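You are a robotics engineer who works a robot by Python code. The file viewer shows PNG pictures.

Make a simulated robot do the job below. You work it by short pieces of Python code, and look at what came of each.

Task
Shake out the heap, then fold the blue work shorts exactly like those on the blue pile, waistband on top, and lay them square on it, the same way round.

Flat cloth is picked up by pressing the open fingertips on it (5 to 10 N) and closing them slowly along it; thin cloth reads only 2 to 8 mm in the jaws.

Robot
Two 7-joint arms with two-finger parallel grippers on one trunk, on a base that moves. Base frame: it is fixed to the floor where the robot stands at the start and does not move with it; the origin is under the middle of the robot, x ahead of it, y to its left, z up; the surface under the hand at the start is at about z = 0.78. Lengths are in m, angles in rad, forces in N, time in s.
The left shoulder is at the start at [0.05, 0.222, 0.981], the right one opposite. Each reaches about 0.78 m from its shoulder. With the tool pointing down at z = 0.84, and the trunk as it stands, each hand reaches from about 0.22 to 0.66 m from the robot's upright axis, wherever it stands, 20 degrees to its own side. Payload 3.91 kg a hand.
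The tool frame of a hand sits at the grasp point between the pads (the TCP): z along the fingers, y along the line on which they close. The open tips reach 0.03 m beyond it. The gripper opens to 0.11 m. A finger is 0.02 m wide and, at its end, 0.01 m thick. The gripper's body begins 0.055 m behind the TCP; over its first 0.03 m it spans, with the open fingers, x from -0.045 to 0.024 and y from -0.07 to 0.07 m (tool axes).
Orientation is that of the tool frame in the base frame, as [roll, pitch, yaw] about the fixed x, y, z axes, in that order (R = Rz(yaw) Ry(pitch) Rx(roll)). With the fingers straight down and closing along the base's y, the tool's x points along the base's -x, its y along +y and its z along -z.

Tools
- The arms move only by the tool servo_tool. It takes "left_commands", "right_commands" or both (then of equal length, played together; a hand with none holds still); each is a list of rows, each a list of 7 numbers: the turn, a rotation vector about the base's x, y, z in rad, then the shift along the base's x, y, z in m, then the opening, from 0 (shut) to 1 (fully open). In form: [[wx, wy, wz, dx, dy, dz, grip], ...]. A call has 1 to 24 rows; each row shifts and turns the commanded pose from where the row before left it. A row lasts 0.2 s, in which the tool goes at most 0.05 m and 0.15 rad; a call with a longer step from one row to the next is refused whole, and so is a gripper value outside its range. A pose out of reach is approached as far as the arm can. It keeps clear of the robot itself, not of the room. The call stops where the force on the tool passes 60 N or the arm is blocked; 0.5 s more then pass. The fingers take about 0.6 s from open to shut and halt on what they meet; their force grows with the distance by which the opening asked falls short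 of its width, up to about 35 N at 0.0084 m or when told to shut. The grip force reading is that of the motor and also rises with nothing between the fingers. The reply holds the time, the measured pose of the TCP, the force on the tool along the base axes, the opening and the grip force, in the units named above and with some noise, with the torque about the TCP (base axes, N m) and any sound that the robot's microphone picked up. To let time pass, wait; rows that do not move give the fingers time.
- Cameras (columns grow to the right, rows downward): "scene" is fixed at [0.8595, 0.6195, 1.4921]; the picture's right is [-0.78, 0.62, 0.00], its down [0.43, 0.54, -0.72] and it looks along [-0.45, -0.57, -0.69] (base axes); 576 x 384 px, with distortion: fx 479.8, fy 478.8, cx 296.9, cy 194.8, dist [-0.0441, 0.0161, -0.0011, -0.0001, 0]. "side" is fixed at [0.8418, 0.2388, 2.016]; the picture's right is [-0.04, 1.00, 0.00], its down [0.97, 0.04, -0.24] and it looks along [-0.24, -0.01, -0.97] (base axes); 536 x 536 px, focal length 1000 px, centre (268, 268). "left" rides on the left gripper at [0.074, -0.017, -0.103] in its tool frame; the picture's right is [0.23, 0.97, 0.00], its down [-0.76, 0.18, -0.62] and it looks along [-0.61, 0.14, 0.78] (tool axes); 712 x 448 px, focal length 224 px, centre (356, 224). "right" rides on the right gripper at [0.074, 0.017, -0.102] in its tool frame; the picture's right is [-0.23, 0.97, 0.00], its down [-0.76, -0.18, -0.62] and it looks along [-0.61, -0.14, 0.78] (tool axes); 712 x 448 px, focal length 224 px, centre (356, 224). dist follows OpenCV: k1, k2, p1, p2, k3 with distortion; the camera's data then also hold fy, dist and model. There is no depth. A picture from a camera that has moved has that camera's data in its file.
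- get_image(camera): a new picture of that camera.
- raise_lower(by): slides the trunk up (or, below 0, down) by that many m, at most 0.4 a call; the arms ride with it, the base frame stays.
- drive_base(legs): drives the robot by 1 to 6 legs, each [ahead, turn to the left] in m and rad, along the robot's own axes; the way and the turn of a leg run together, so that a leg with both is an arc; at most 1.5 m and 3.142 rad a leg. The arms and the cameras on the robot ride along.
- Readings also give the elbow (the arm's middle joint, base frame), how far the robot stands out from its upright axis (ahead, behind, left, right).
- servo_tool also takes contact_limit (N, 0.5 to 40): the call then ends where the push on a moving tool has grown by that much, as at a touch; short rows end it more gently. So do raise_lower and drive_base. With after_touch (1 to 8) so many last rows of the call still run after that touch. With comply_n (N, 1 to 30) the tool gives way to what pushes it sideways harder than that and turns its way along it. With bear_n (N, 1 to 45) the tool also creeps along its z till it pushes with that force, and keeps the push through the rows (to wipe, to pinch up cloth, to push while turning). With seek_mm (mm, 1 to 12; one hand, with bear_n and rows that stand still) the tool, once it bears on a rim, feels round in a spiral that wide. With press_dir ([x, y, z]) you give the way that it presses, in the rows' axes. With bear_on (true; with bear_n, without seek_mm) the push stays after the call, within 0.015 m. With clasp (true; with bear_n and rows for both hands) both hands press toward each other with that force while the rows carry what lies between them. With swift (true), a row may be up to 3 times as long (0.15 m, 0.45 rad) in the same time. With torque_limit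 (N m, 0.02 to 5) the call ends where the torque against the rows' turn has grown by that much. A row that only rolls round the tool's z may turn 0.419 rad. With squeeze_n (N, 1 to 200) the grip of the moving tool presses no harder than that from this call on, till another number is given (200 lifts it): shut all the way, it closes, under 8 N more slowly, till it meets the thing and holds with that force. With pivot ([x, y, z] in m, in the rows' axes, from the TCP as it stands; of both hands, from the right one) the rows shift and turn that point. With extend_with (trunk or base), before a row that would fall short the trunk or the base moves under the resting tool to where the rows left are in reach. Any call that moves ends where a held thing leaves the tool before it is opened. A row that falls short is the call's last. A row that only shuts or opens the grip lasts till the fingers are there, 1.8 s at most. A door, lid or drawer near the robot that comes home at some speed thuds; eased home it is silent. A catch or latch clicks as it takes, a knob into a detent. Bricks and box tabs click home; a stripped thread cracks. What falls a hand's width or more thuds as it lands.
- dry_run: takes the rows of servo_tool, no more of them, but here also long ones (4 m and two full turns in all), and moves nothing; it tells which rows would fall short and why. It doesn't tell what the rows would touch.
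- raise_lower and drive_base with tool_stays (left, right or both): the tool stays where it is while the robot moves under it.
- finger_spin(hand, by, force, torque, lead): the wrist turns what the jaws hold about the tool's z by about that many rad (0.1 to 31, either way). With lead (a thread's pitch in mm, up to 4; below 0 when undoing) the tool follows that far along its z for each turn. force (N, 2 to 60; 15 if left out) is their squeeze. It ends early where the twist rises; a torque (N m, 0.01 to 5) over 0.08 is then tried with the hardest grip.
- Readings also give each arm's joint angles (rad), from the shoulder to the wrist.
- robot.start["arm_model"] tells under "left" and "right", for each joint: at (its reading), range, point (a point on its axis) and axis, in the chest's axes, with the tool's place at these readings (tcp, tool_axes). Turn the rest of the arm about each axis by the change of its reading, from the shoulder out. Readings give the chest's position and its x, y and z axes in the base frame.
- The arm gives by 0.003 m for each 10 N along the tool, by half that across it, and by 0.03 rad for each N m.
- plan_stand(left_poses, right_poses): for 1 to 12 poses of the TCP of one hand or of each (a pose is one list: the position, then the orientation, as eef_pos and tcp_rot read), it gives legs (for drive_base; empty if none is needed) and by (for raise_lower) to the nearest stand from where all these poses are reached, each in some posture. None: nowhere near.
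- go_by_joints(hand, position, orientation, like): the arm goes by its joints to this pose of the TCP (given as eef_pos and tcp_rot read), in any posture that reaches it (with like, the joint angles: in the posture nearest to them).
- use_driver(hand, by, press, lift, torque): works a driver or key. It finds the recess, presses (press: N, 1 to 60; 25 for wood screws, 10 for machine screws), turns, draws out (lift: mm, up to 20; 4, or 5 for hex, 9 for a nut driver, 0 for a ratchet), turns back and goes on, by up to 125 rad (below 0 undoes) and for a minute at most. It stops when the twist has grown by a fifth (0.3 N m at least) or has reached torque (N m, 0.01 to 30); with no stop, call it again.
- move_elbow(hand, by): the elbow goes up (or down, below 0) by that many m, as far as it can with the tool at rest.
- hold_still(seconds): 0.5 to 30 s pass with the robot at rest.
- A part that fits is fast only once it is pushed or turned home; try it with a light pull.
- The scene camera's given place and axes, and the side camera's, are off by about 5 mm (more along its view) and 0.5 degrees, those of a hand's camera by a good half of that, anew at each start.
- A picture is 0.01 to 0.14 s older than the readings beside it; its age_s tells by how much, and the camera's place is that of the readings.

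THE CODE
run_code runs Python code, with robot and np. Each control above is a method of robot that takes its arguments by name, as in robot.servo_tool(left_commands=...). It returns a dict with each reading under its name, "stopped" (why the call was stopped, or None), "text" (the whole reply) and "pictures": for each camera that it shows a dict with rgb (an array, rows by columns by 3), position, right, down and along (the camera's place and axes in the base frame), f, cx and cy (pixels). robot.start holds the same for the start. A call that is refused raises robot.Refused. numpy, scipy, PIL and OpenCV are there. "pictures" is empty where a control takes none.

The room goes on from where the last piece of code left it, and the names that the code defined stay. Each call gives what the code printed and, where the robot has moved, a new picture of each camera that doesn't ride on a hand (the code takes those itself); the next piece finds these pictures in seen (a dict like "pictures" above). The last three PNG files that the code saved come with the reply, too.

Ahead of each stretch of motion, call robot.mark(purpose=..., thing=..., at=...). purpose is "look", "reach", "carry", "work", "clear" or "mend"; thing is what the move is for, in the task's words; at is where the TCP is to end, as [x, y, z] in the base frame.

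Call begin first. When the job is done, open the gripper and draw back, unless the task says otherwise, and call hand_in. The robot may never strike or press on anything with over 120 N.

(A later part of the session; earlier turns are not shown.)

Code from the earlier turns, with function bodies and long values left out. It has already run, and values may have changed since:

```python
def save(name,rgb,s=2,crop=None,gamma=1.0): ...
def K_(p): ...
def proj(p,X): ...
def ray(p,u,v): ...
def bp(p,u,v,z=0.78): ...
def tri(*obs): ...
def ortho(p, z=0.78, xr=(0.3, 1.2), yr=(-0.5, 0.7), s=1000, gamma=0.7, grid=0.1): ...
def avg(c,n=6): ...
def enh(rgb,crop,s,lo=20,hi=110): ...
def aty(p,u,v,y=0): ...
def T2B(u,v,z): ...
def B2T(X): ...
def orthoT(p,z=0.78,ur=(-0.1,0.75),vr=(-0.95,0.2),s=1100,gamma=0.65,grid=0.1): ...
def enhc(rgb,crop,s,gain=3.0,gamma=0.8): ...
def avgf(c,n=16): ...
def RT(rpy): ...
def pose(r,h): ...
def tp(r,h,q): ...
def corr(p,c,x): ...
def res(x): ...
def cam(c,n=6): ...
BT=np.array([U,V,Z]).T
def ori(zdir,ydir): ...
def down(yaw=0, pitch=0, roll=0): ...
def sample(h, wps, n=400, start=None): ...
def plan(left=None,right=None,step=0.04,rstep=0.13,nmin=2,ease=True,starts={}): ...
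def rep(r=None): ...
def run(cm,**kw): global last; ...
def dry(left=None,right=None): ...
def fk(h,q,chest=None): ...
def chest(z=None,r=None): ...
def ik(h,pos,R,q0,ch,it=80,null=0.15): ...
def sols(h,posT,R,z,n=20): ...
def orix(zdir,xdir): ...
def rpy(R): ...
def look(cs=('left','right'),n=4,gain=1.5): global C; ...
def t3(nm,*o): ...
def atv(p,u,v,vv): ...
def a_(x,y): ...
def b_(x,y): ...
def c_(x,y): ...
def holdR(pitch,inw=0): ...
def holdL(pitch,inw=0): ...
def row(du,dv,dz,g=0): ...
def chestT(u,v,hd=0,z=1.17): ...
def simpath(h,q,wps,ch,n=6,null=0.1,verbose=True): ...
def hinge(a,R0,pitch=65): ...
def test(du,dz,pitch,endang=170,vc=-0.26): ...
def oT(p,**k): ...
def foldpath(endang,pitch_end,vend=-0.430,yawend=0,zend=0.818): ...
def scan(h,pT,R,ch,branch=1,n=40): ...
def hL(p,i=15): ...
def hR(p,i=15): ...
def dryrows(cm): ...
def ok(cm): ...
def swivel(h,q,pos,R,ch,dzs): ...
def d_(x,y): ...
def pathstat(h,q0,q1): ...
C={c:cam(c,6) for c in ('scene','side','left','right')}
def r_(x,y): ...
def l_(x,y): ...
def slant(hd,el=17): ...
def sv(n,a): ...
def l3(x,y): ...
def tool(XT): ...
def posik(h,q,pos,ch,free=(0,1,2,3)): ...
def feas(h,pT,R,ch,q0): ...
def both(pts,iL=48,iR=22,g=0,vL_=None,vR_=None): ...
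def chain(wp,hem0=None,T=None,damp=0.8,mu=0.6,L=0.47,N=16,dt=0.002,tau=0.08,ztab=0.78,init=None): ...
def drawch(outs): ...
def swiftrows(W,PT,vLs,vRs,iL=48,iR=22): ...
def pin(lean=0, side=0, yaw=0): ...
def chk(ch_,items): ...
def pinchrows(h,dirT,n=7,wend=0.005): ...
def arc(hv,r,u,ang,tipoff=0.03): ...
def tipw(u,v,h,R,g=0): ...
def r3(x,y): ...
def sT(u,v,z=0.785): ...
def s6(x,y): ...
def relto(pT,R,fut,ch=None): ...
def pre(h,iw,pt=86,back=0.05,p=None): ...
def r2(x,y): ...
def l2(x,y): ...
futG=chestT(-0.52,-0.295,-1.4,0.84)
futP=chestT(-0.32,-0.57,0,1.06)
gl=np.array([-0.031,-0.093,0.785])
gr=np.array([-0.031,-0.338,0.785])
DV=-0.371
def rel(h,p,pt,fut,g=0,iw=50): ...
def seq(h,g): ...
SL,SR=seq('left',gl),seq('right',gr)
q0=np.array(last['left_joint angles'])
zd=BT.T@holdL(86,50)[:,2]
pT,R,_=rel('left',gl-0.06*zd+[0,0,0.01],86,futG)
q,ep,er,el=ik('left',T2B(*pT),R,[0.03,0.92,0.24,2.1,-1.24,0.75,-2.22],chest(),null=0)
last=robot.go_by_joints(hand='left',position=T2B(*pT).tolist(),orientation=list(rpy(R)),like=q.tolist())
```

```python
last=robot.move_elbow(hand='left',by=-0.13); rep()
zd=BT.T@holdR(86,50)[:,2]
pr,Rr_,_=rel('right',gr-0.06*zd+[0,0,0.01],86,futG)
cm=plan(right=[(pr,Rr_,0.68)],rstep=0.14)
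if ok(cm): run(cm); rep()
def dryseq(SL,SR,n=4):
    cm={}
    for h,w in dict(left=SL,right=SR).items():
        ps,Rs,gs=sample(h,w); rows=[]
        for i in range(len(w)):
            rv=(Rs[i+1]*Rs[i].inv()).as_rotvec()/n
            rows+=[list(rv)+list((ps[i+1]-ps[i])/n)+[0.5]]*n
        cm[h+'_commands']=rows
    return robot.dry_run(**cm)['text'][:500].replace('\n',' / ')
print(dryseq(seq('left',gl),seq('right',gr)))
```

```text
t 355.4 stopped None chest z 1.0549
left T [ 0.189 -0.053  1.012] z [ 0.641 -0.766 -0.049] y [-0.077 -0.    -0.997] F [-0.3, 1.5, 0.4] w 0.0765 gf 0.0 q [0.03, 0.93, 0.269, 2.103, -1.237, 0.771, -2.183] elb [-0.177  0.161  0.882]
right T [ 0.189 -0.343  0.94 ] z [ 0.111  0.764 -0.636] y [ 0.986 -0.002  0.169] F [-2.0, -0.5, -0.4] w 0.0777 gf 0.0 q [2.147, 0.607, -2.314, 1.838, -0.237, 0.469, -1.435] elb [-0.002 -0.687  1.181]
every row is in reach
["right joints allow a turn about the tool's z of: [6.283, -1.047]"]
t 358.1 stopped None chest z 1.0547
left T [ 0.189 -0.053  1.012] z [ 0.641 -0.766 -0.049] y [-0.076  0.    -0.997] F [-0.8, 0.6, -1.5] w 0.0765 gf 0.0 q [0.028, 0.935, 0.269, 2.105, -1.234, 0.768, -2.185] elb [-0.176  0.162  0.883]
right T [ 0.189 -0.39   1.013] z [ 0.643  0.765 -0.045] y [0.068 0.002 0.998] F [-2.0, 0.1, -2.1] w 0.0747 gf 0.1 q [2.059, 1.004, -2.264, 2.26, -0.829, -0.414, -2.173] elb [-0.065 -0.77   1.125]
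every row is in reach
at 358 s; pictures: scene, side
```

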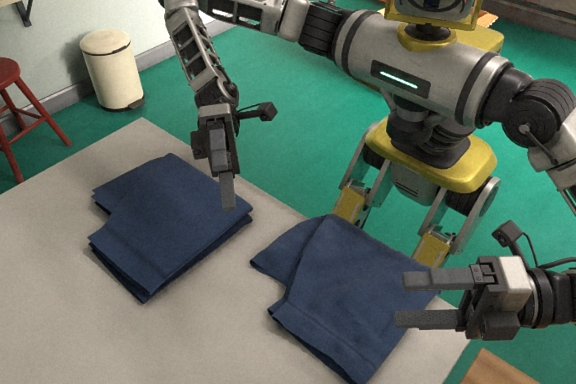

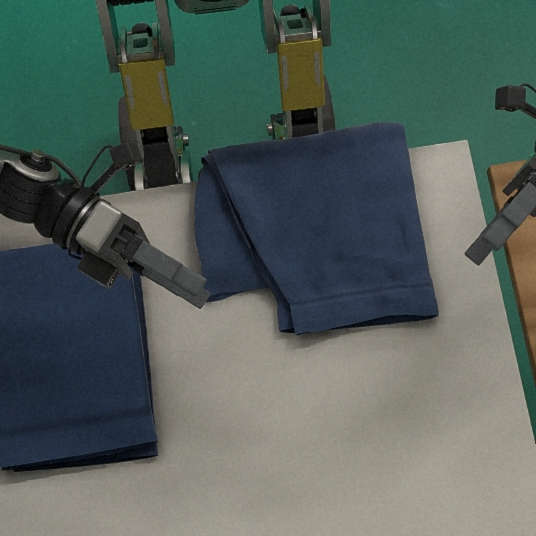

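```python
last=robot.drive_base(legs=[[-0.262,0.0]]); rep()
if max(B2T(last['left_eef_pos'])[0],B2T(last['right_eef_pos'])[0])<-0.06:
    last=robot.raise_lower(by=-0.22); rep(); print(B2T(last['chest position']))
for c in ['left','right','side','scene']: C[c]=cam(c,5)
sv('l',enhc(C['left']['rgb'],(106,0,606,300),2.4,2.0,0.8))
sv('r',enhc(C['right']['rgb'],(106,0,606,300),2.4,2.0,0.8))
sv('top',oT(C['side'],z=0.79,ur=(-0.14,0.38),vr=(-0.7,0.0),s=1700,gain=2.2))
```

```text
t 360.1 stopped None chest z 1.0547
left T [-0.074 -0.048  1.012] z [ 0.639 -0.768 -0.049] y [-0.076  0.001 -0.997] F [-1.3, 1.3, 1.9] w 0.0765 gf 0.1 q [0.028, 0.935, 0.269, 2.105, -1.234, 0.768, -2.185] elb [-0.439  0.168  0.883]
right T [-0.075 -0.385  1.013] z [ 0.646  0.762 -0.047] y [0.069 0.003 0.998] F [-2.9, -1.2, -0.9] w 0.0747 gf 0.1 q [2.061, 1.002, -2.264, 2.258, -0.829, -0.414, -2.173] elb [-0.33  -0.765  1.125]
t 363.4 stopped None chest z 0.8349
left T [-0.075 -0.048  0.793] z [ 0.639 -0.768 -0.049] y [-0.076  0.001 -0.997] F [-0.7, -0.5, 0.2] w 0.0765 gf 0.1 q [0.028, 0.934, 0.269, 2.105, -1.236, 0.768, -2.183] elb [-0.439  0.168  0.663]
right T [-0.076 -0.385  0.793] z [ 0.646  0.762 -0.047] y [0.07  0.002 0.998] F [-2.3, -0.3, -0.4] w 0.0747 gf 0.1 q [2.061, 1.002, -2.264, 2.258, -0.827, -0.412, -2.171] elb [-0.331 -0.765  0.905]
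[-0.526 -0.294  0.835]
at 363 s; pictures: scene, side, l.png, r.png, top.png
```

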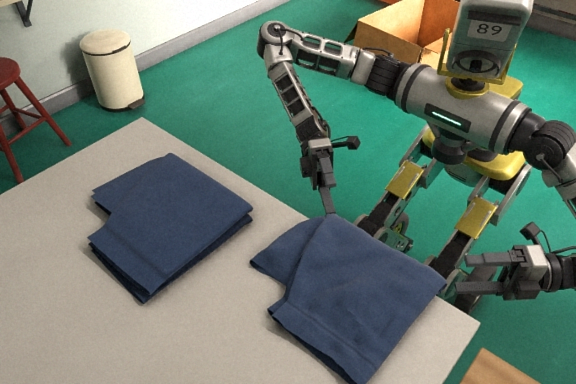

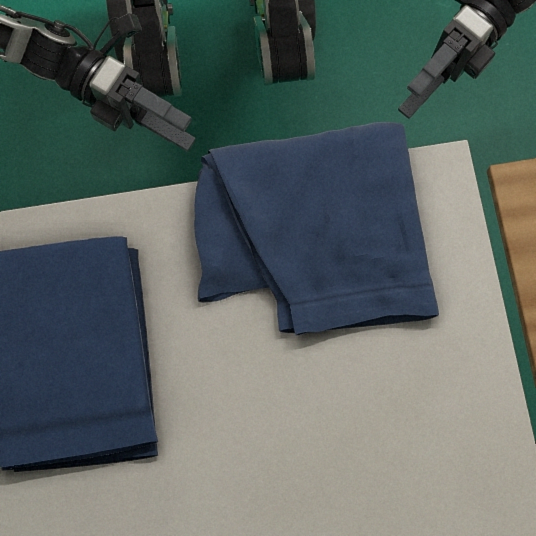

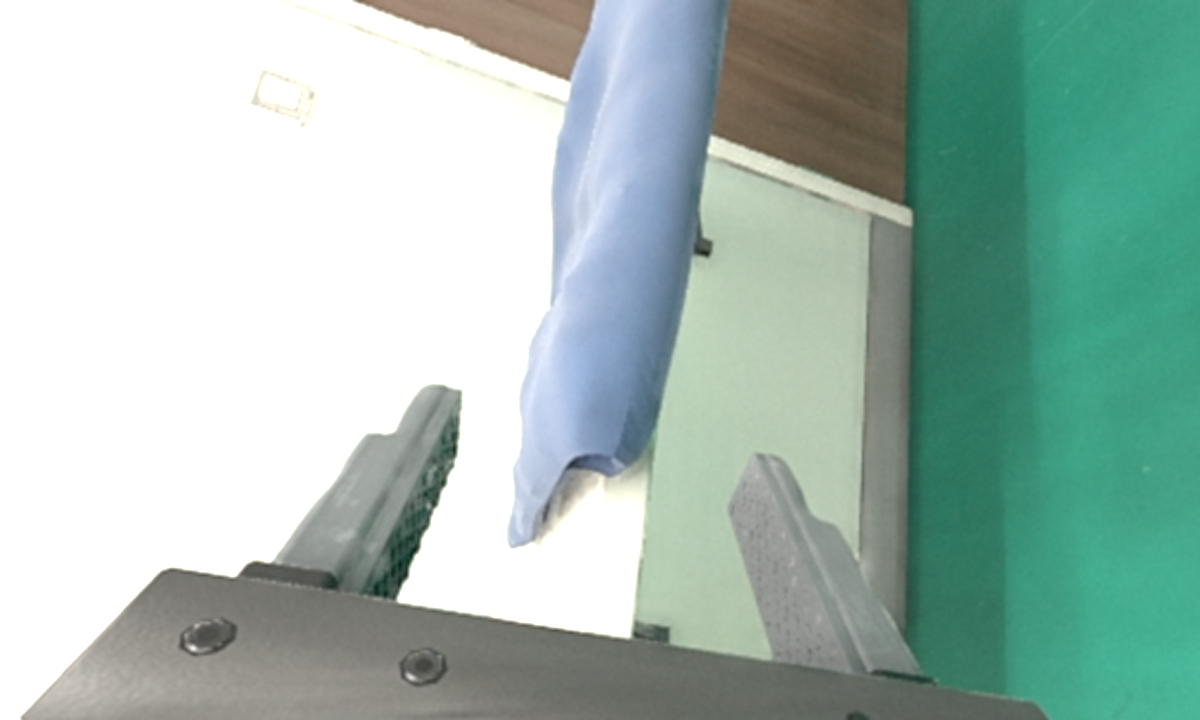

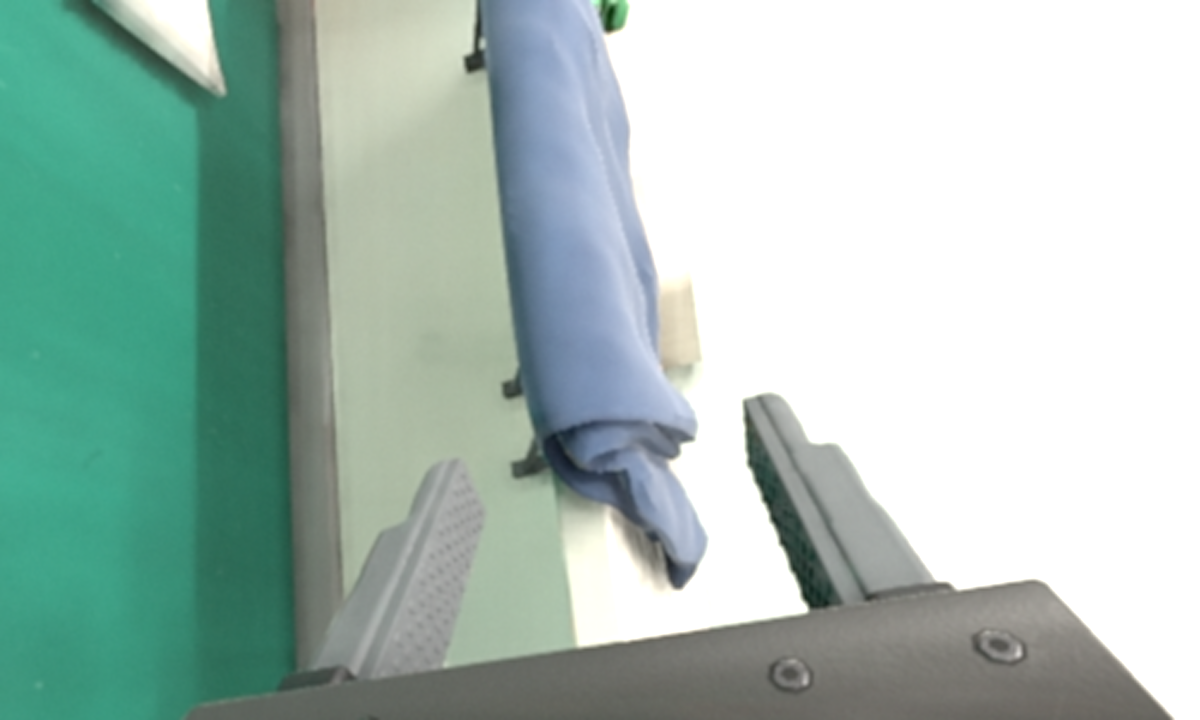

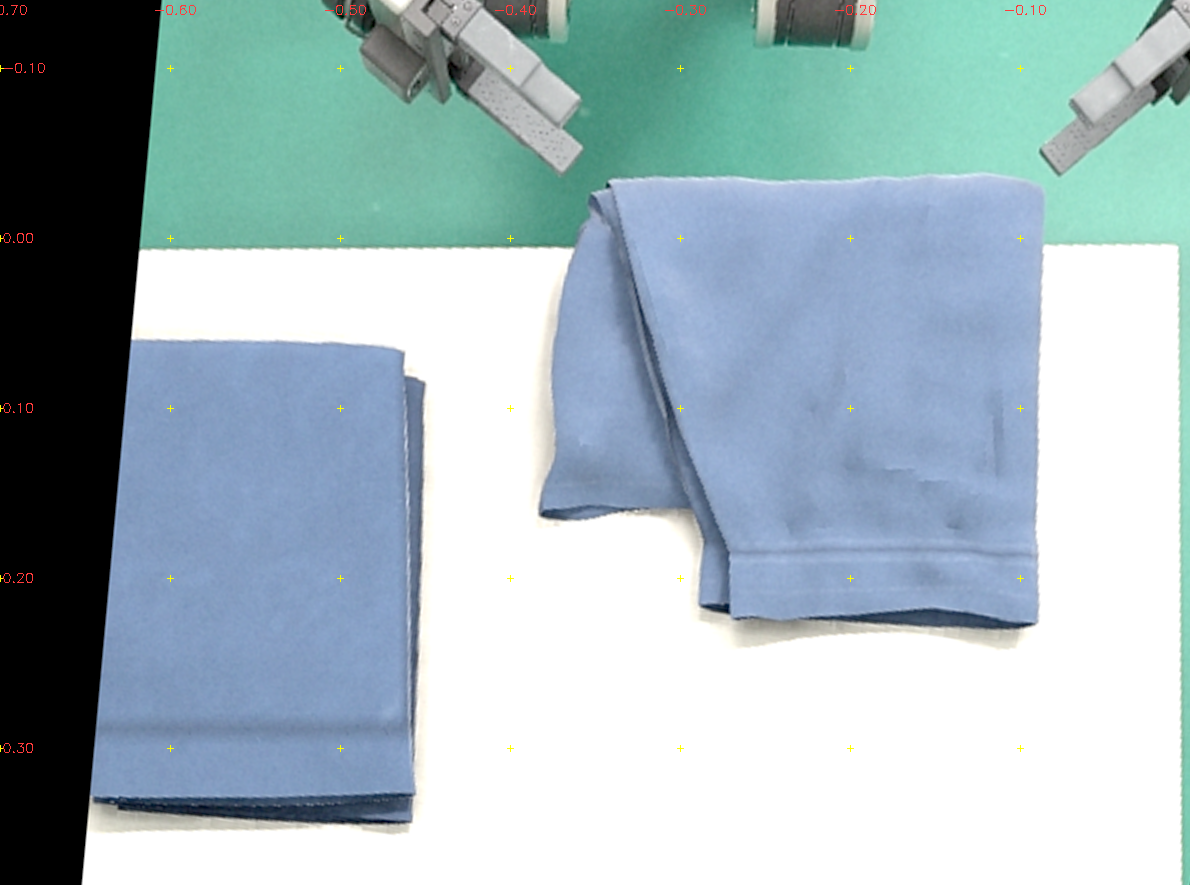

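```python
RLg=holdL(86,50); RRg=holdR(86,50)
gl=np.array([-0.031,-0.101,0.787]); gr=np.array([-0.031,-0.332,0.787])
cm=plan(left=[(gl,RLg,0.66)],right=[(gr,RRg,0.66)],step=0.02)
if ok(cm):
    run(cm)
    for c in ['left','right']: C[c]=cam(c,3)
    sv('l0',np.hstack([enhc(C['left']['rgb'],(236,60,476,300),3,2.0,0.8),enhc(C['right']['rgb'],(236,60,476,300),3,2.0,0.8)]))
    if not last['stopped']:
        gg=[0.55,0.44,0.33,0.22,0.13]
        run({a:[row(0,0,0,g) for g in gg]+[row(0,0,0,0)]*2 for a in('left_commands','right_commands')})
    rep()
    for c in ['left','right','side']: C[c]=cam(c,4)
    sv('l',np.hstack([enhc(C['left']['rgb'],(236,60,476,300),3,2.0,0.8),enhc(C['right']['rgb'],(236,60,476,300),3,2.0,0.8)]))
    sv('top',oT(C['side'],z=0.79,ur=(-0.14,0.38),vr=(-0.7,0.0),s=1700,gain=2.2))
```

```text
every row is in reach
["left joints allow a turn about the tool's z of: [0.873, -6.283]", "right joints allow a turn about the tool's z of: [6.283, -1.222]"]
["left joints allow a turn about the tool's z of: [0.873, -6.283]", "right joints allow a turn about the tool's z of: [6.283, -1.222]"]
t 368.6 stopped None chest z 0.8352
left T [-0.031 -0.101  0.787] z [ 0.639 -0.768 -0.047] y [-0.068  0.005 -0.998] F [-1.8, -1.2, 2.1] w 0.0087 gf 31.8 q [0.332, 0.901, -0.106, 2.033, -1.438, 0.651, -2.065] elb [-0.385  0.156  0.665]
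right T [-0.031 -0.333  0.786] z [ 0.641  0.766 -0.045] y [0.068 0.002 0.998] F [-2.5, -1.5, -0.1] w 0.0105 gf 33.6 q [1.946, 0.752, -2.166, 2.063, -0.749, -0.475, -2.173] elb [-0.272 -0.714  0.909]
at 374 s; pictures: scene, side, l0.png, l.png, top.png
```

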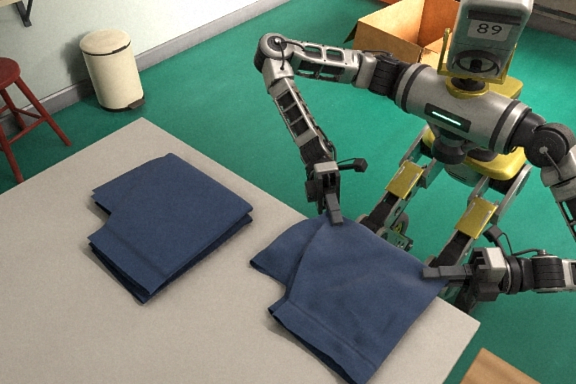

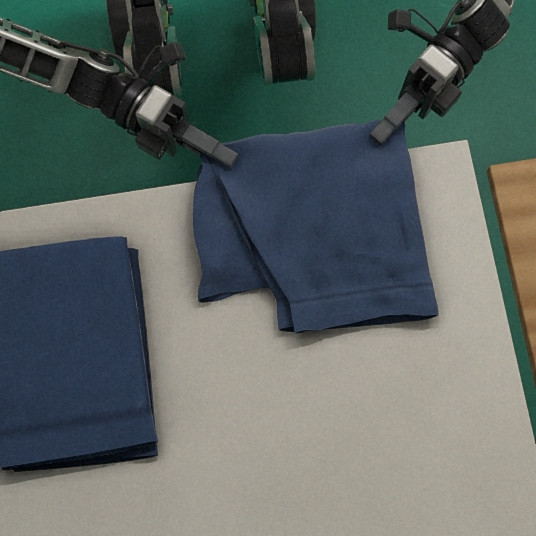

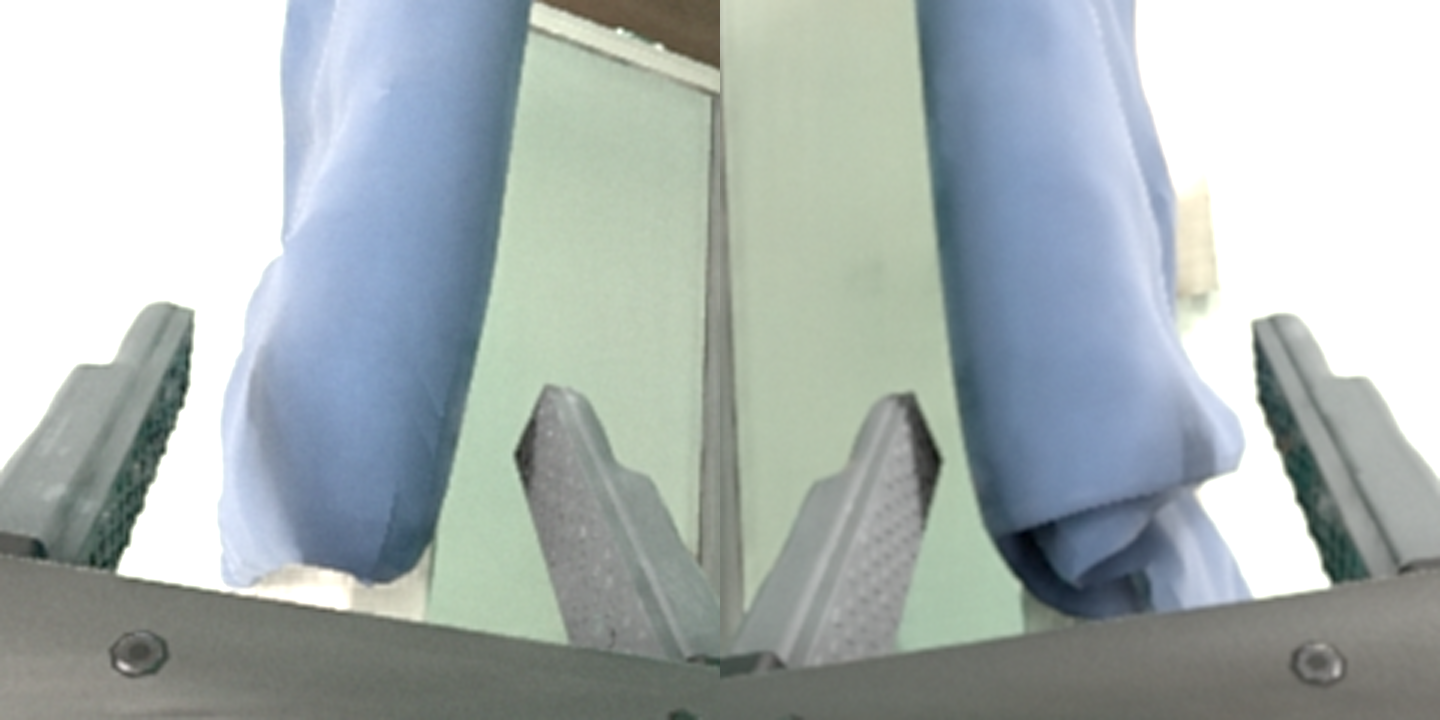

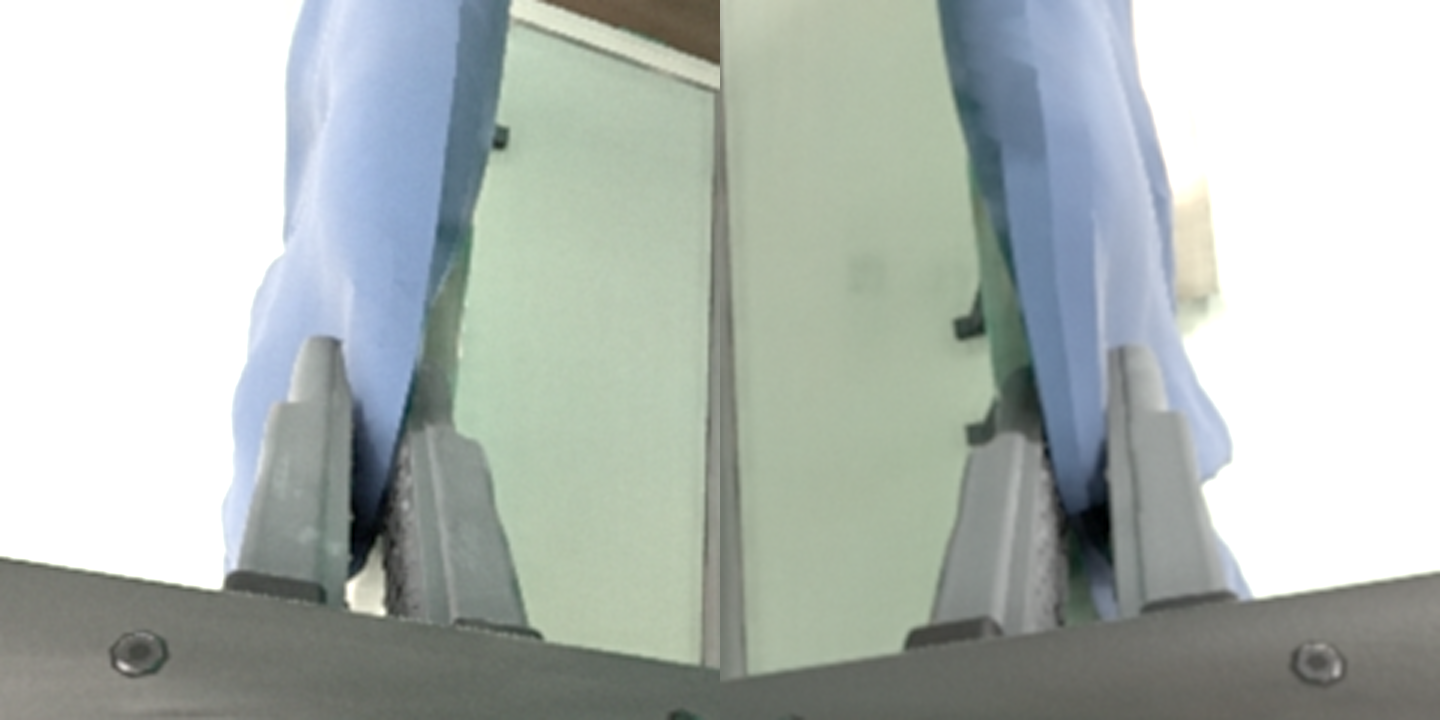

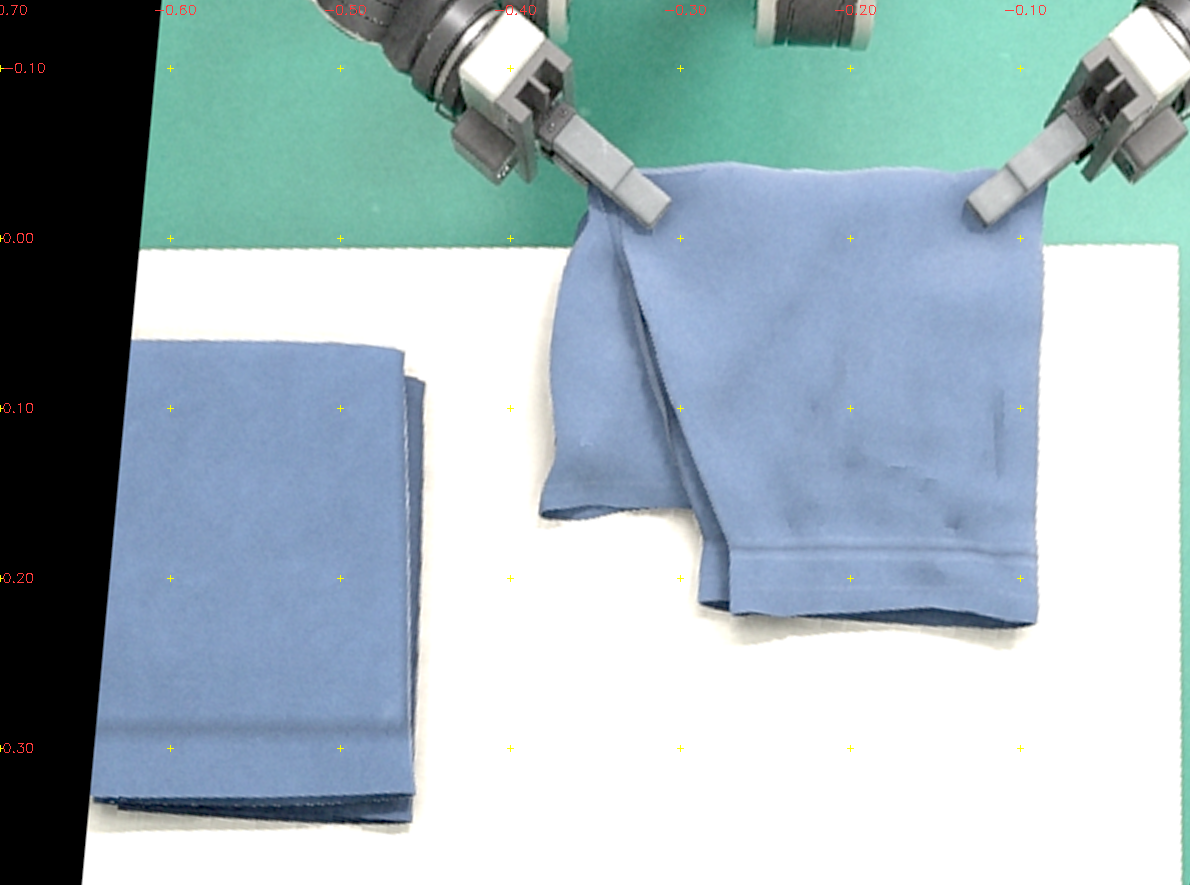

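```python
import inspect
rep()
S=cam('scene'); D=cam('side')
sv('a',enhc(S['rgb'],(0,0,576,384),2,gain=1.6))
pl=robot.get_image(camera='left')['pictures']['left']; pr=robot.get_image(camera='right')['pictures']['right']
sv('b',np.vstack([enhc(pl['rgb'],(0,0,712,448),1,gain=1.5),enhc(pr['rgb'],(0,0,712,448),1,gain=1.5)]))
sv('c',enhc(D['rgb'],(0,0,536,536),2,gain=1.6))
print(futP, futG, DV)
```

```text
t 368.6 stopped None chest z 0.8352
left T [-0.031 -0.101  0.787] z [ 0.639 -0.768 -0.047] y [-0.068  0.005 -0.998] F [-1.8, -1.2, 2.1] w 0.0087 gf 31.8 q [0.332, 0.901, -0.106, 2.033, -1.438, 0.651, -2.065] elb [-0.385  0.156  0.665]
right T [-0.031 -0.333  0.786] z [ 0.641  0.766 -0.045] y [0.068 0.002 0.998] F [-2.5, -1.5, -0.1] w 0.0105 gf 33.6 q [1.946, 0.752, -2.166, 2.063, -0.749, -0.475, -2.173] elb [-0.272 -0.714  0.909]
(array([ 0.146, -0.144,  1.06 ]), array([[ 0.98 , -0.198,  0.   ],
       [ 0.198,  0.98 ,  0.   ],
       [ 0.   ,  0.   ,  1.   ]])) (array([-0.104,  0.086,  0.84 ]), array([[ 0.985, -0.174,  0.   ],
       [ 0.174,  0.985,  0.   ],
       [ 0.   ,  0.   ,  1.   ]])) -0.371
at 374 s; pictures: a.png, b.png, c.png
```

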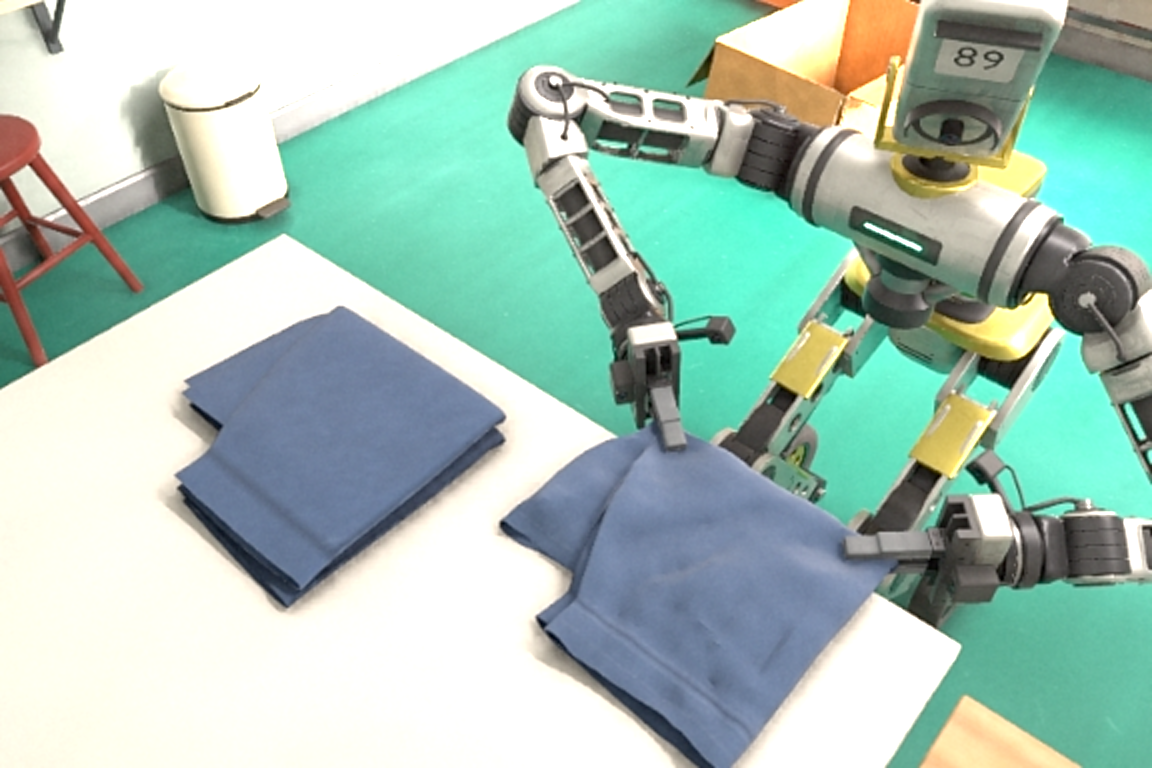

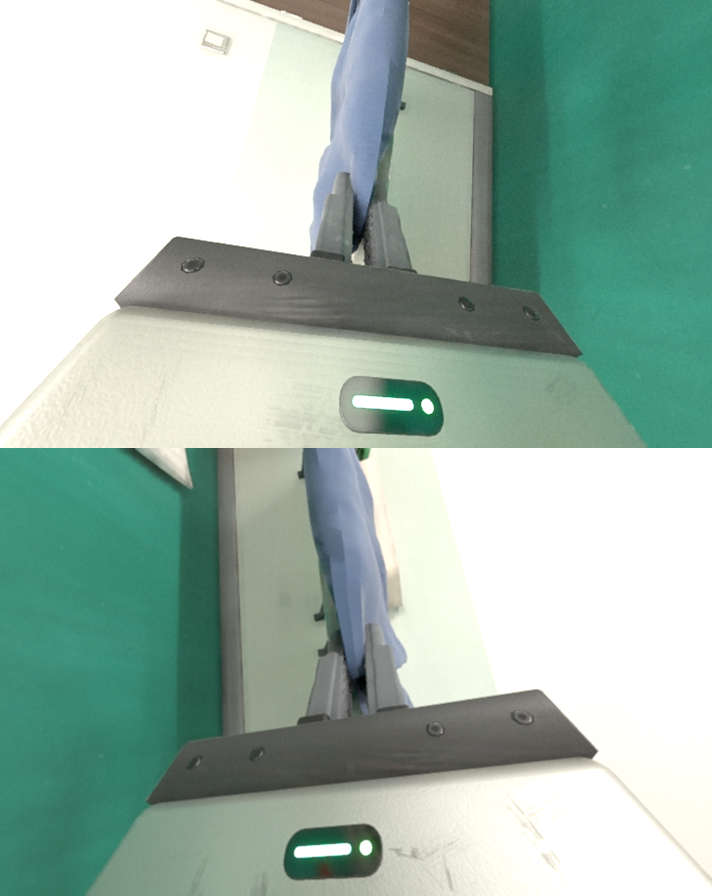

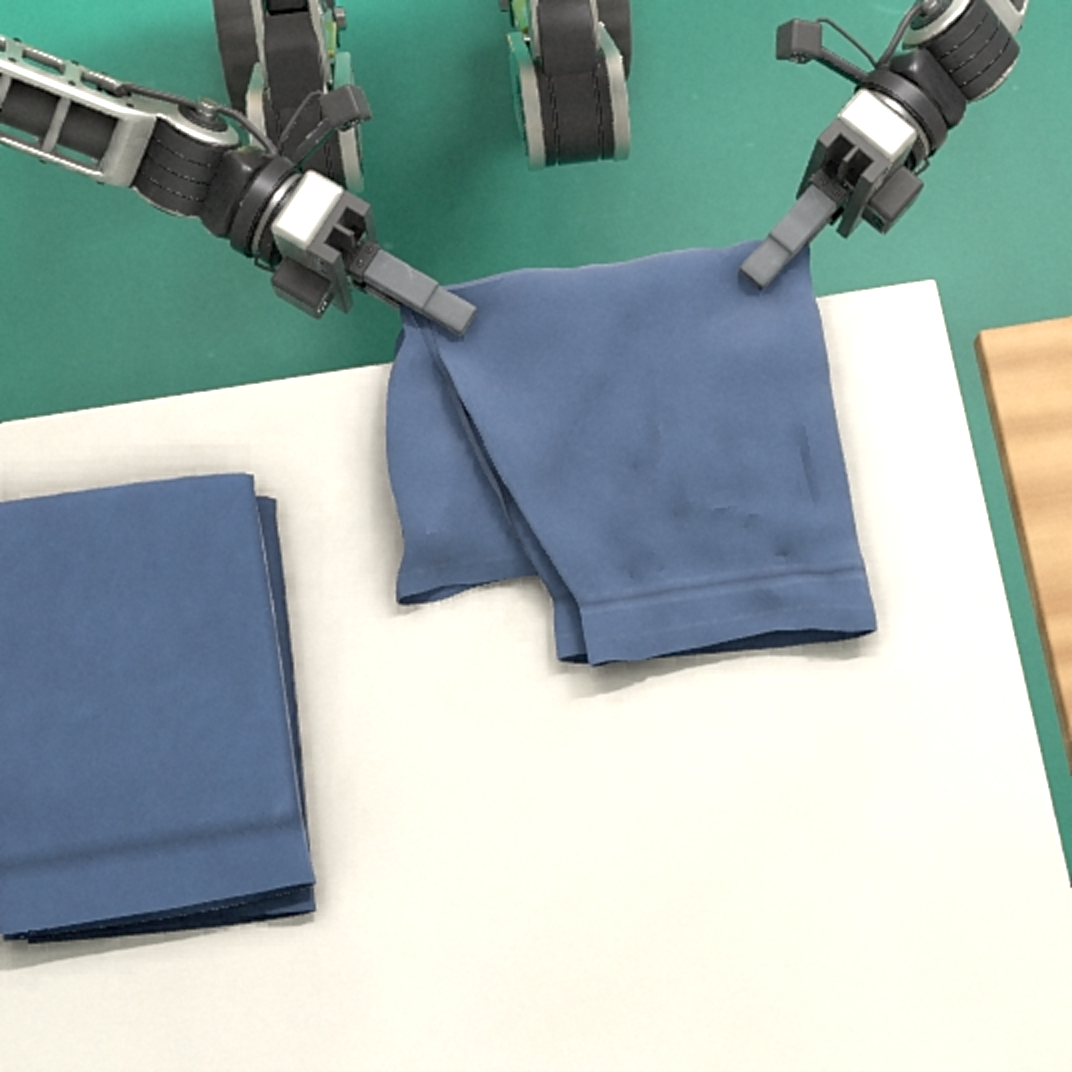

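```python
vL,vR=-0.101,-0.333
def both3(pts,iw=50,g=0):
    # pts: (u,dv,z,pitch)
    return dict(left=[((u,vL+dv,z),holdL(p,iw),g) for u,dv,z,p in pts],right=[((u,vR+dv,z),holdR(p,iw),g) for u,dv,z,p in pts])
cm=plan(**both3([(-0.015,0,0.835,78),(0.02,0,0.90,60)]),step=0.025,rstep=0.09)
print(len(cm['left_commands'])); ok(cm)
for h in('left','right'):
    print(h,[j['range'] for j in robot.start['arm_model'][h]['joints']] if 'joints' in robot.start['arm_model'][h] else robot.start['arm_model'][h].keys())
```

```text
7
every row is in reach
left dict_keys(['at', 'range', 'point', 'axis', 'slides', 'tcp', 'tool_axes'])
right dict_keys(['at', 'range', 'point', 'axis', 'slides', 'tcp', 'tool_axes'])
at 374 s; pictures: scene, side
```

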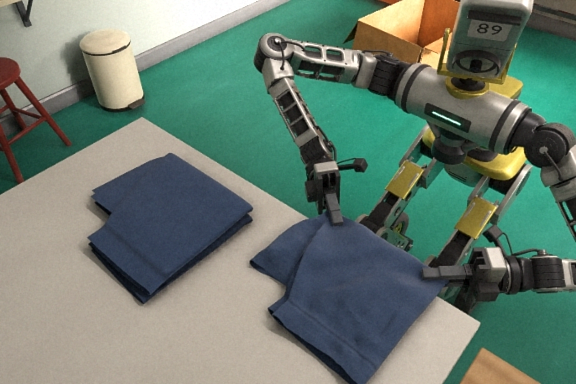

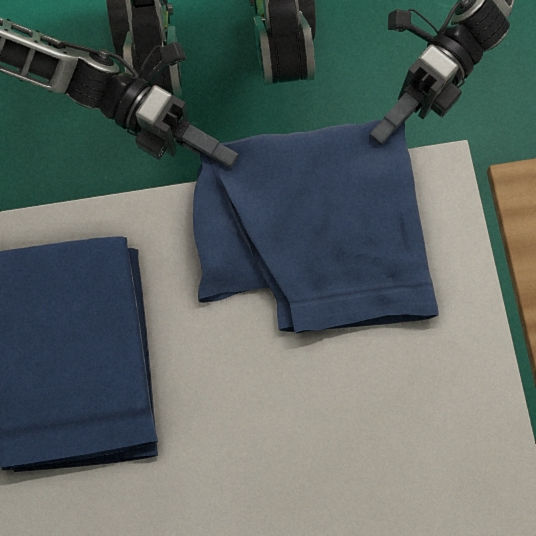

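```python
robot.mark(purpose='carry',thing='folded blue work shorts',at=T2B(0.072,-0.472,0.84).tolist())
cm=plan(**both3([(-0.030,0,0.81,84),(-0.012,0,0.85,75),(0.025,0,0.905,60)]),step=0.025,rstep=0.09)
if ok(cm):
    run(cm); rep()
    if not last['stopped']:
        last=robot.raise_lower(by=0.225); rep()
S=cam('scene',3); D=cam('side',3)
sv('a',enhc(S['rgb'],(0,0,576,384),2,gain=1.6))
sv('c',enhc(D['rgb'],(0,0,536,536),2,gain=1.6))
```

```text
every row is in reach
["left joints allow a turn about the tool's z of: [1.396, -4.538]", "right joints allow a turn about the tool's z of: [5.934, -1.745]"]
t 375.5 stopped None chest z 0.8352
left T [ 0.026 -0.101  0.904] z [ 0.562 -0.762 -0.32 ] y [-0.5   -0.005 -0.866] F [-2.0, -0.4, -0.3] w 0.0084 gf 31.0 q [1.145, 0.833, -0.449, 1.649, -1.489, 1.169, -1.45] elb [-0.269  0.135  0.766]
right T [ 0.026 -0.333  0.905] z [ 0.556  0.767 -0.319] y [ 0.499 -0.002  0.867] F [-2.5, -0.7, -2.2] w 0.0096 gf 31.1 q [2.321, 0.581, -2.185, 1.658, -0.281, 0.208, -1.876] elb [-0.291 -0.673  1.003]
t 378.7 stopped None chest z 1.0597
left T [ 0.026 -0.101  1.129] z [ 0.562 -0.762 -0.32 ] y [-0.5   -0.005 -0.866] F [-1.5, 0.2, -1.6] w 0.0084 gf 31.2 q [1.145, 0.833, -0.45, 1.649, -1.489, 1.166, -1.452] elb [-0.269  0.135  0.991]
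right T [ 0.025 -0.333  1.129] z [ 0.557  0.767 -0.319] y [ 0.498 -0.001  0.867] F [-2.8, 0.3, -2.1] w 0.0096 gf 31.3 q [2.321, 0.581, -2.185, 1.662, -0.283, 0.206, -1.876] elb [-0.291 -0.673  1.227]
at 381 s; pictures: scene, side, a.png, c.png
```

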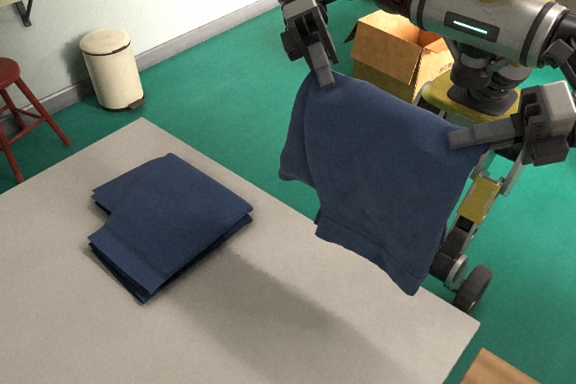

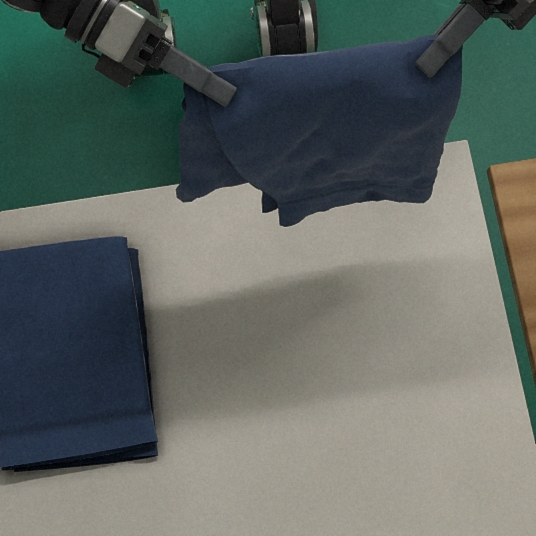

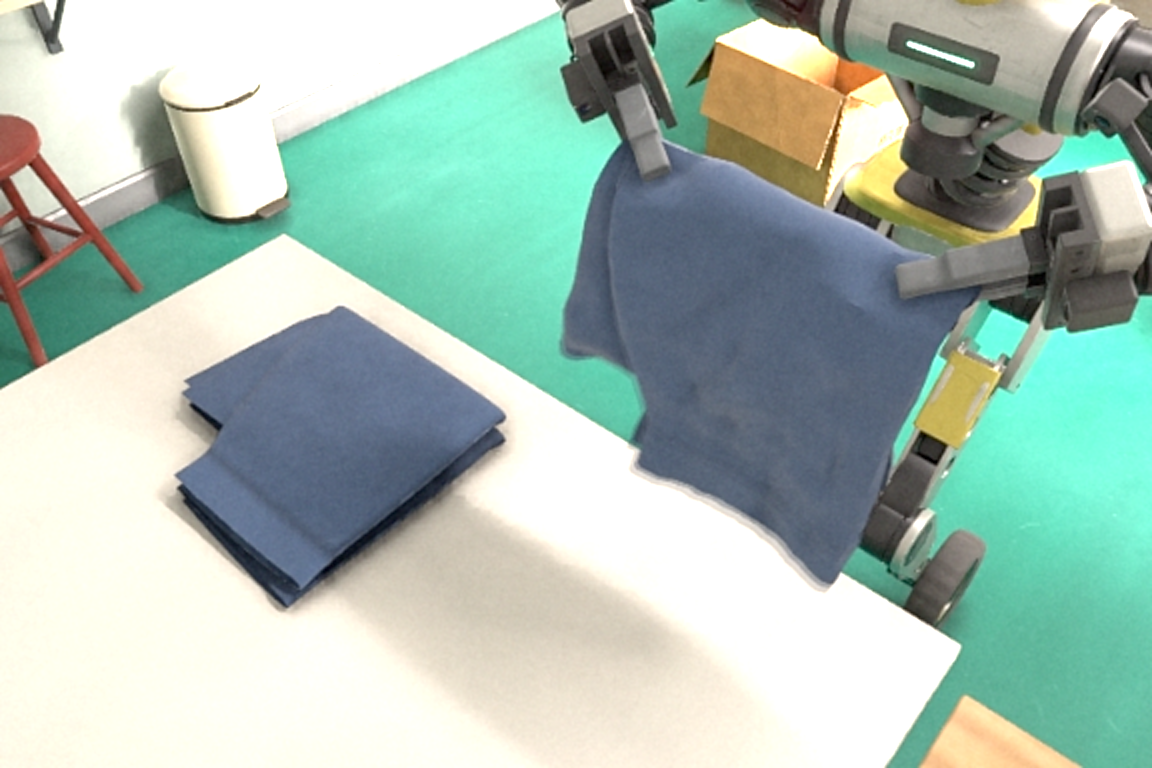

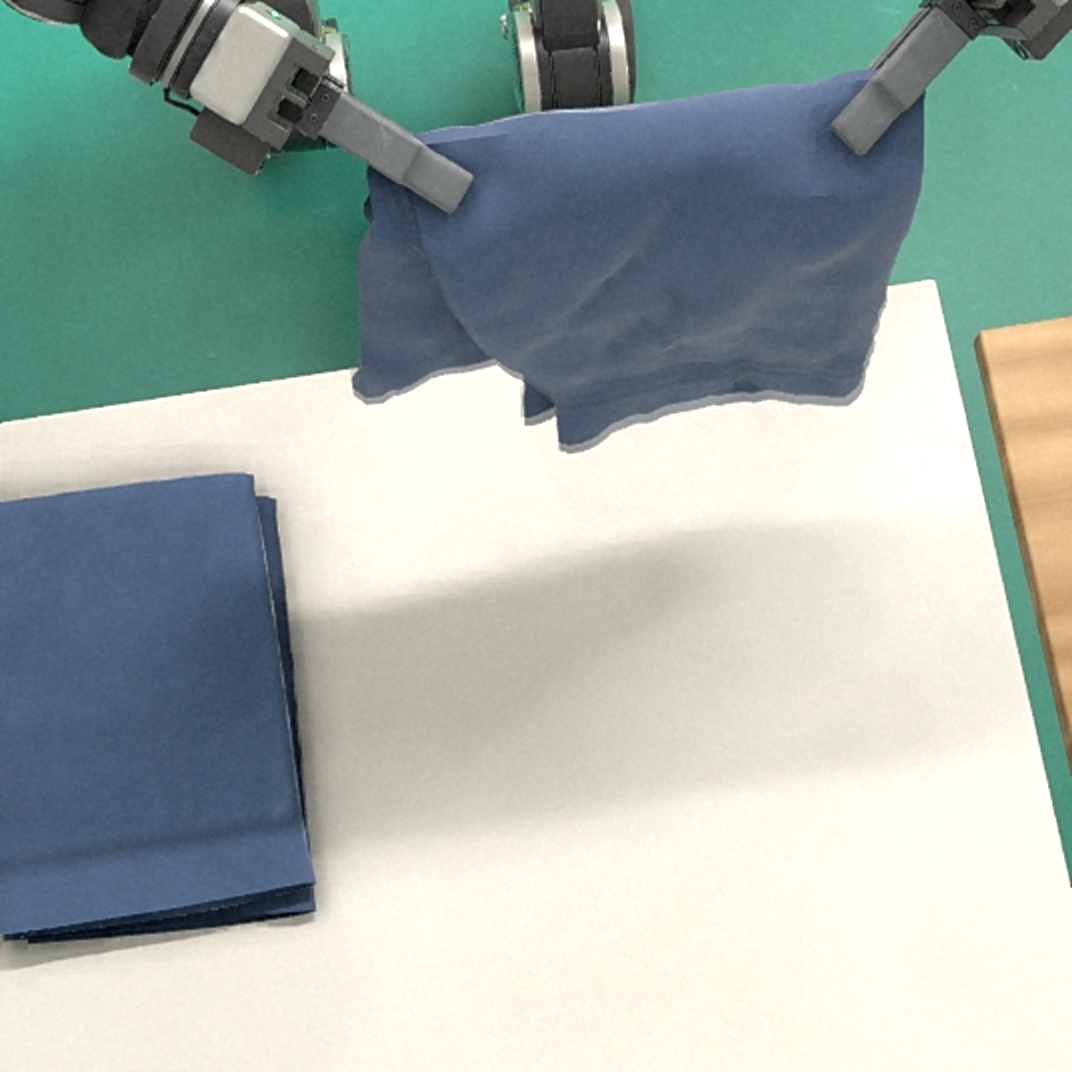

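```python
S=cam('scene',4); D=cam('side',4)
sv('a',enhc(S['rgb'],(250,40,530,310),4,gain=2.4))
sv('c',enhc(D['rgb'],(160,20,480,240),4,gain=2.4))
print(last['robot x, y, heading'], B2T(chest()[0]))
for st in [(-0.32,-0.57,0),(-0.32,-0.53,-6),(-0.33,-0.50,-10)]:
    fut=chestT(st[0],st[1],st[2],chest()[0][2])
    out={}
    for h,v in(('left',-0.472),('right',-0.704)):
        out[h]=[rel(h,[u,v,z],p,fut) for u,z,p in[(0.27,1.11,59),(0.31,1.075,58),(0.2,0.95,56),(0.072,0.84,54)]]
        zd=BT.T@(holdL if h=='left' else holdR)(54,50)[:,2]
        out[h].append(rel(h,np.array([0.072,v,0.84])-0.07*zd,54,fut))
    print(st,dryseq(out['left'],out['right']))
```

```text
[-0.1121, 0.0841, 0.165] [-0.526 -0.294  1.06 ]
(-0.32, -0.57, 0) every row is in reach
(-0.32, -0.53, -6) every row is in reach
(-0.33, -0.5, -10) every row is in reach
at 381 s; pictures: scene, side, a.png, c.png
```

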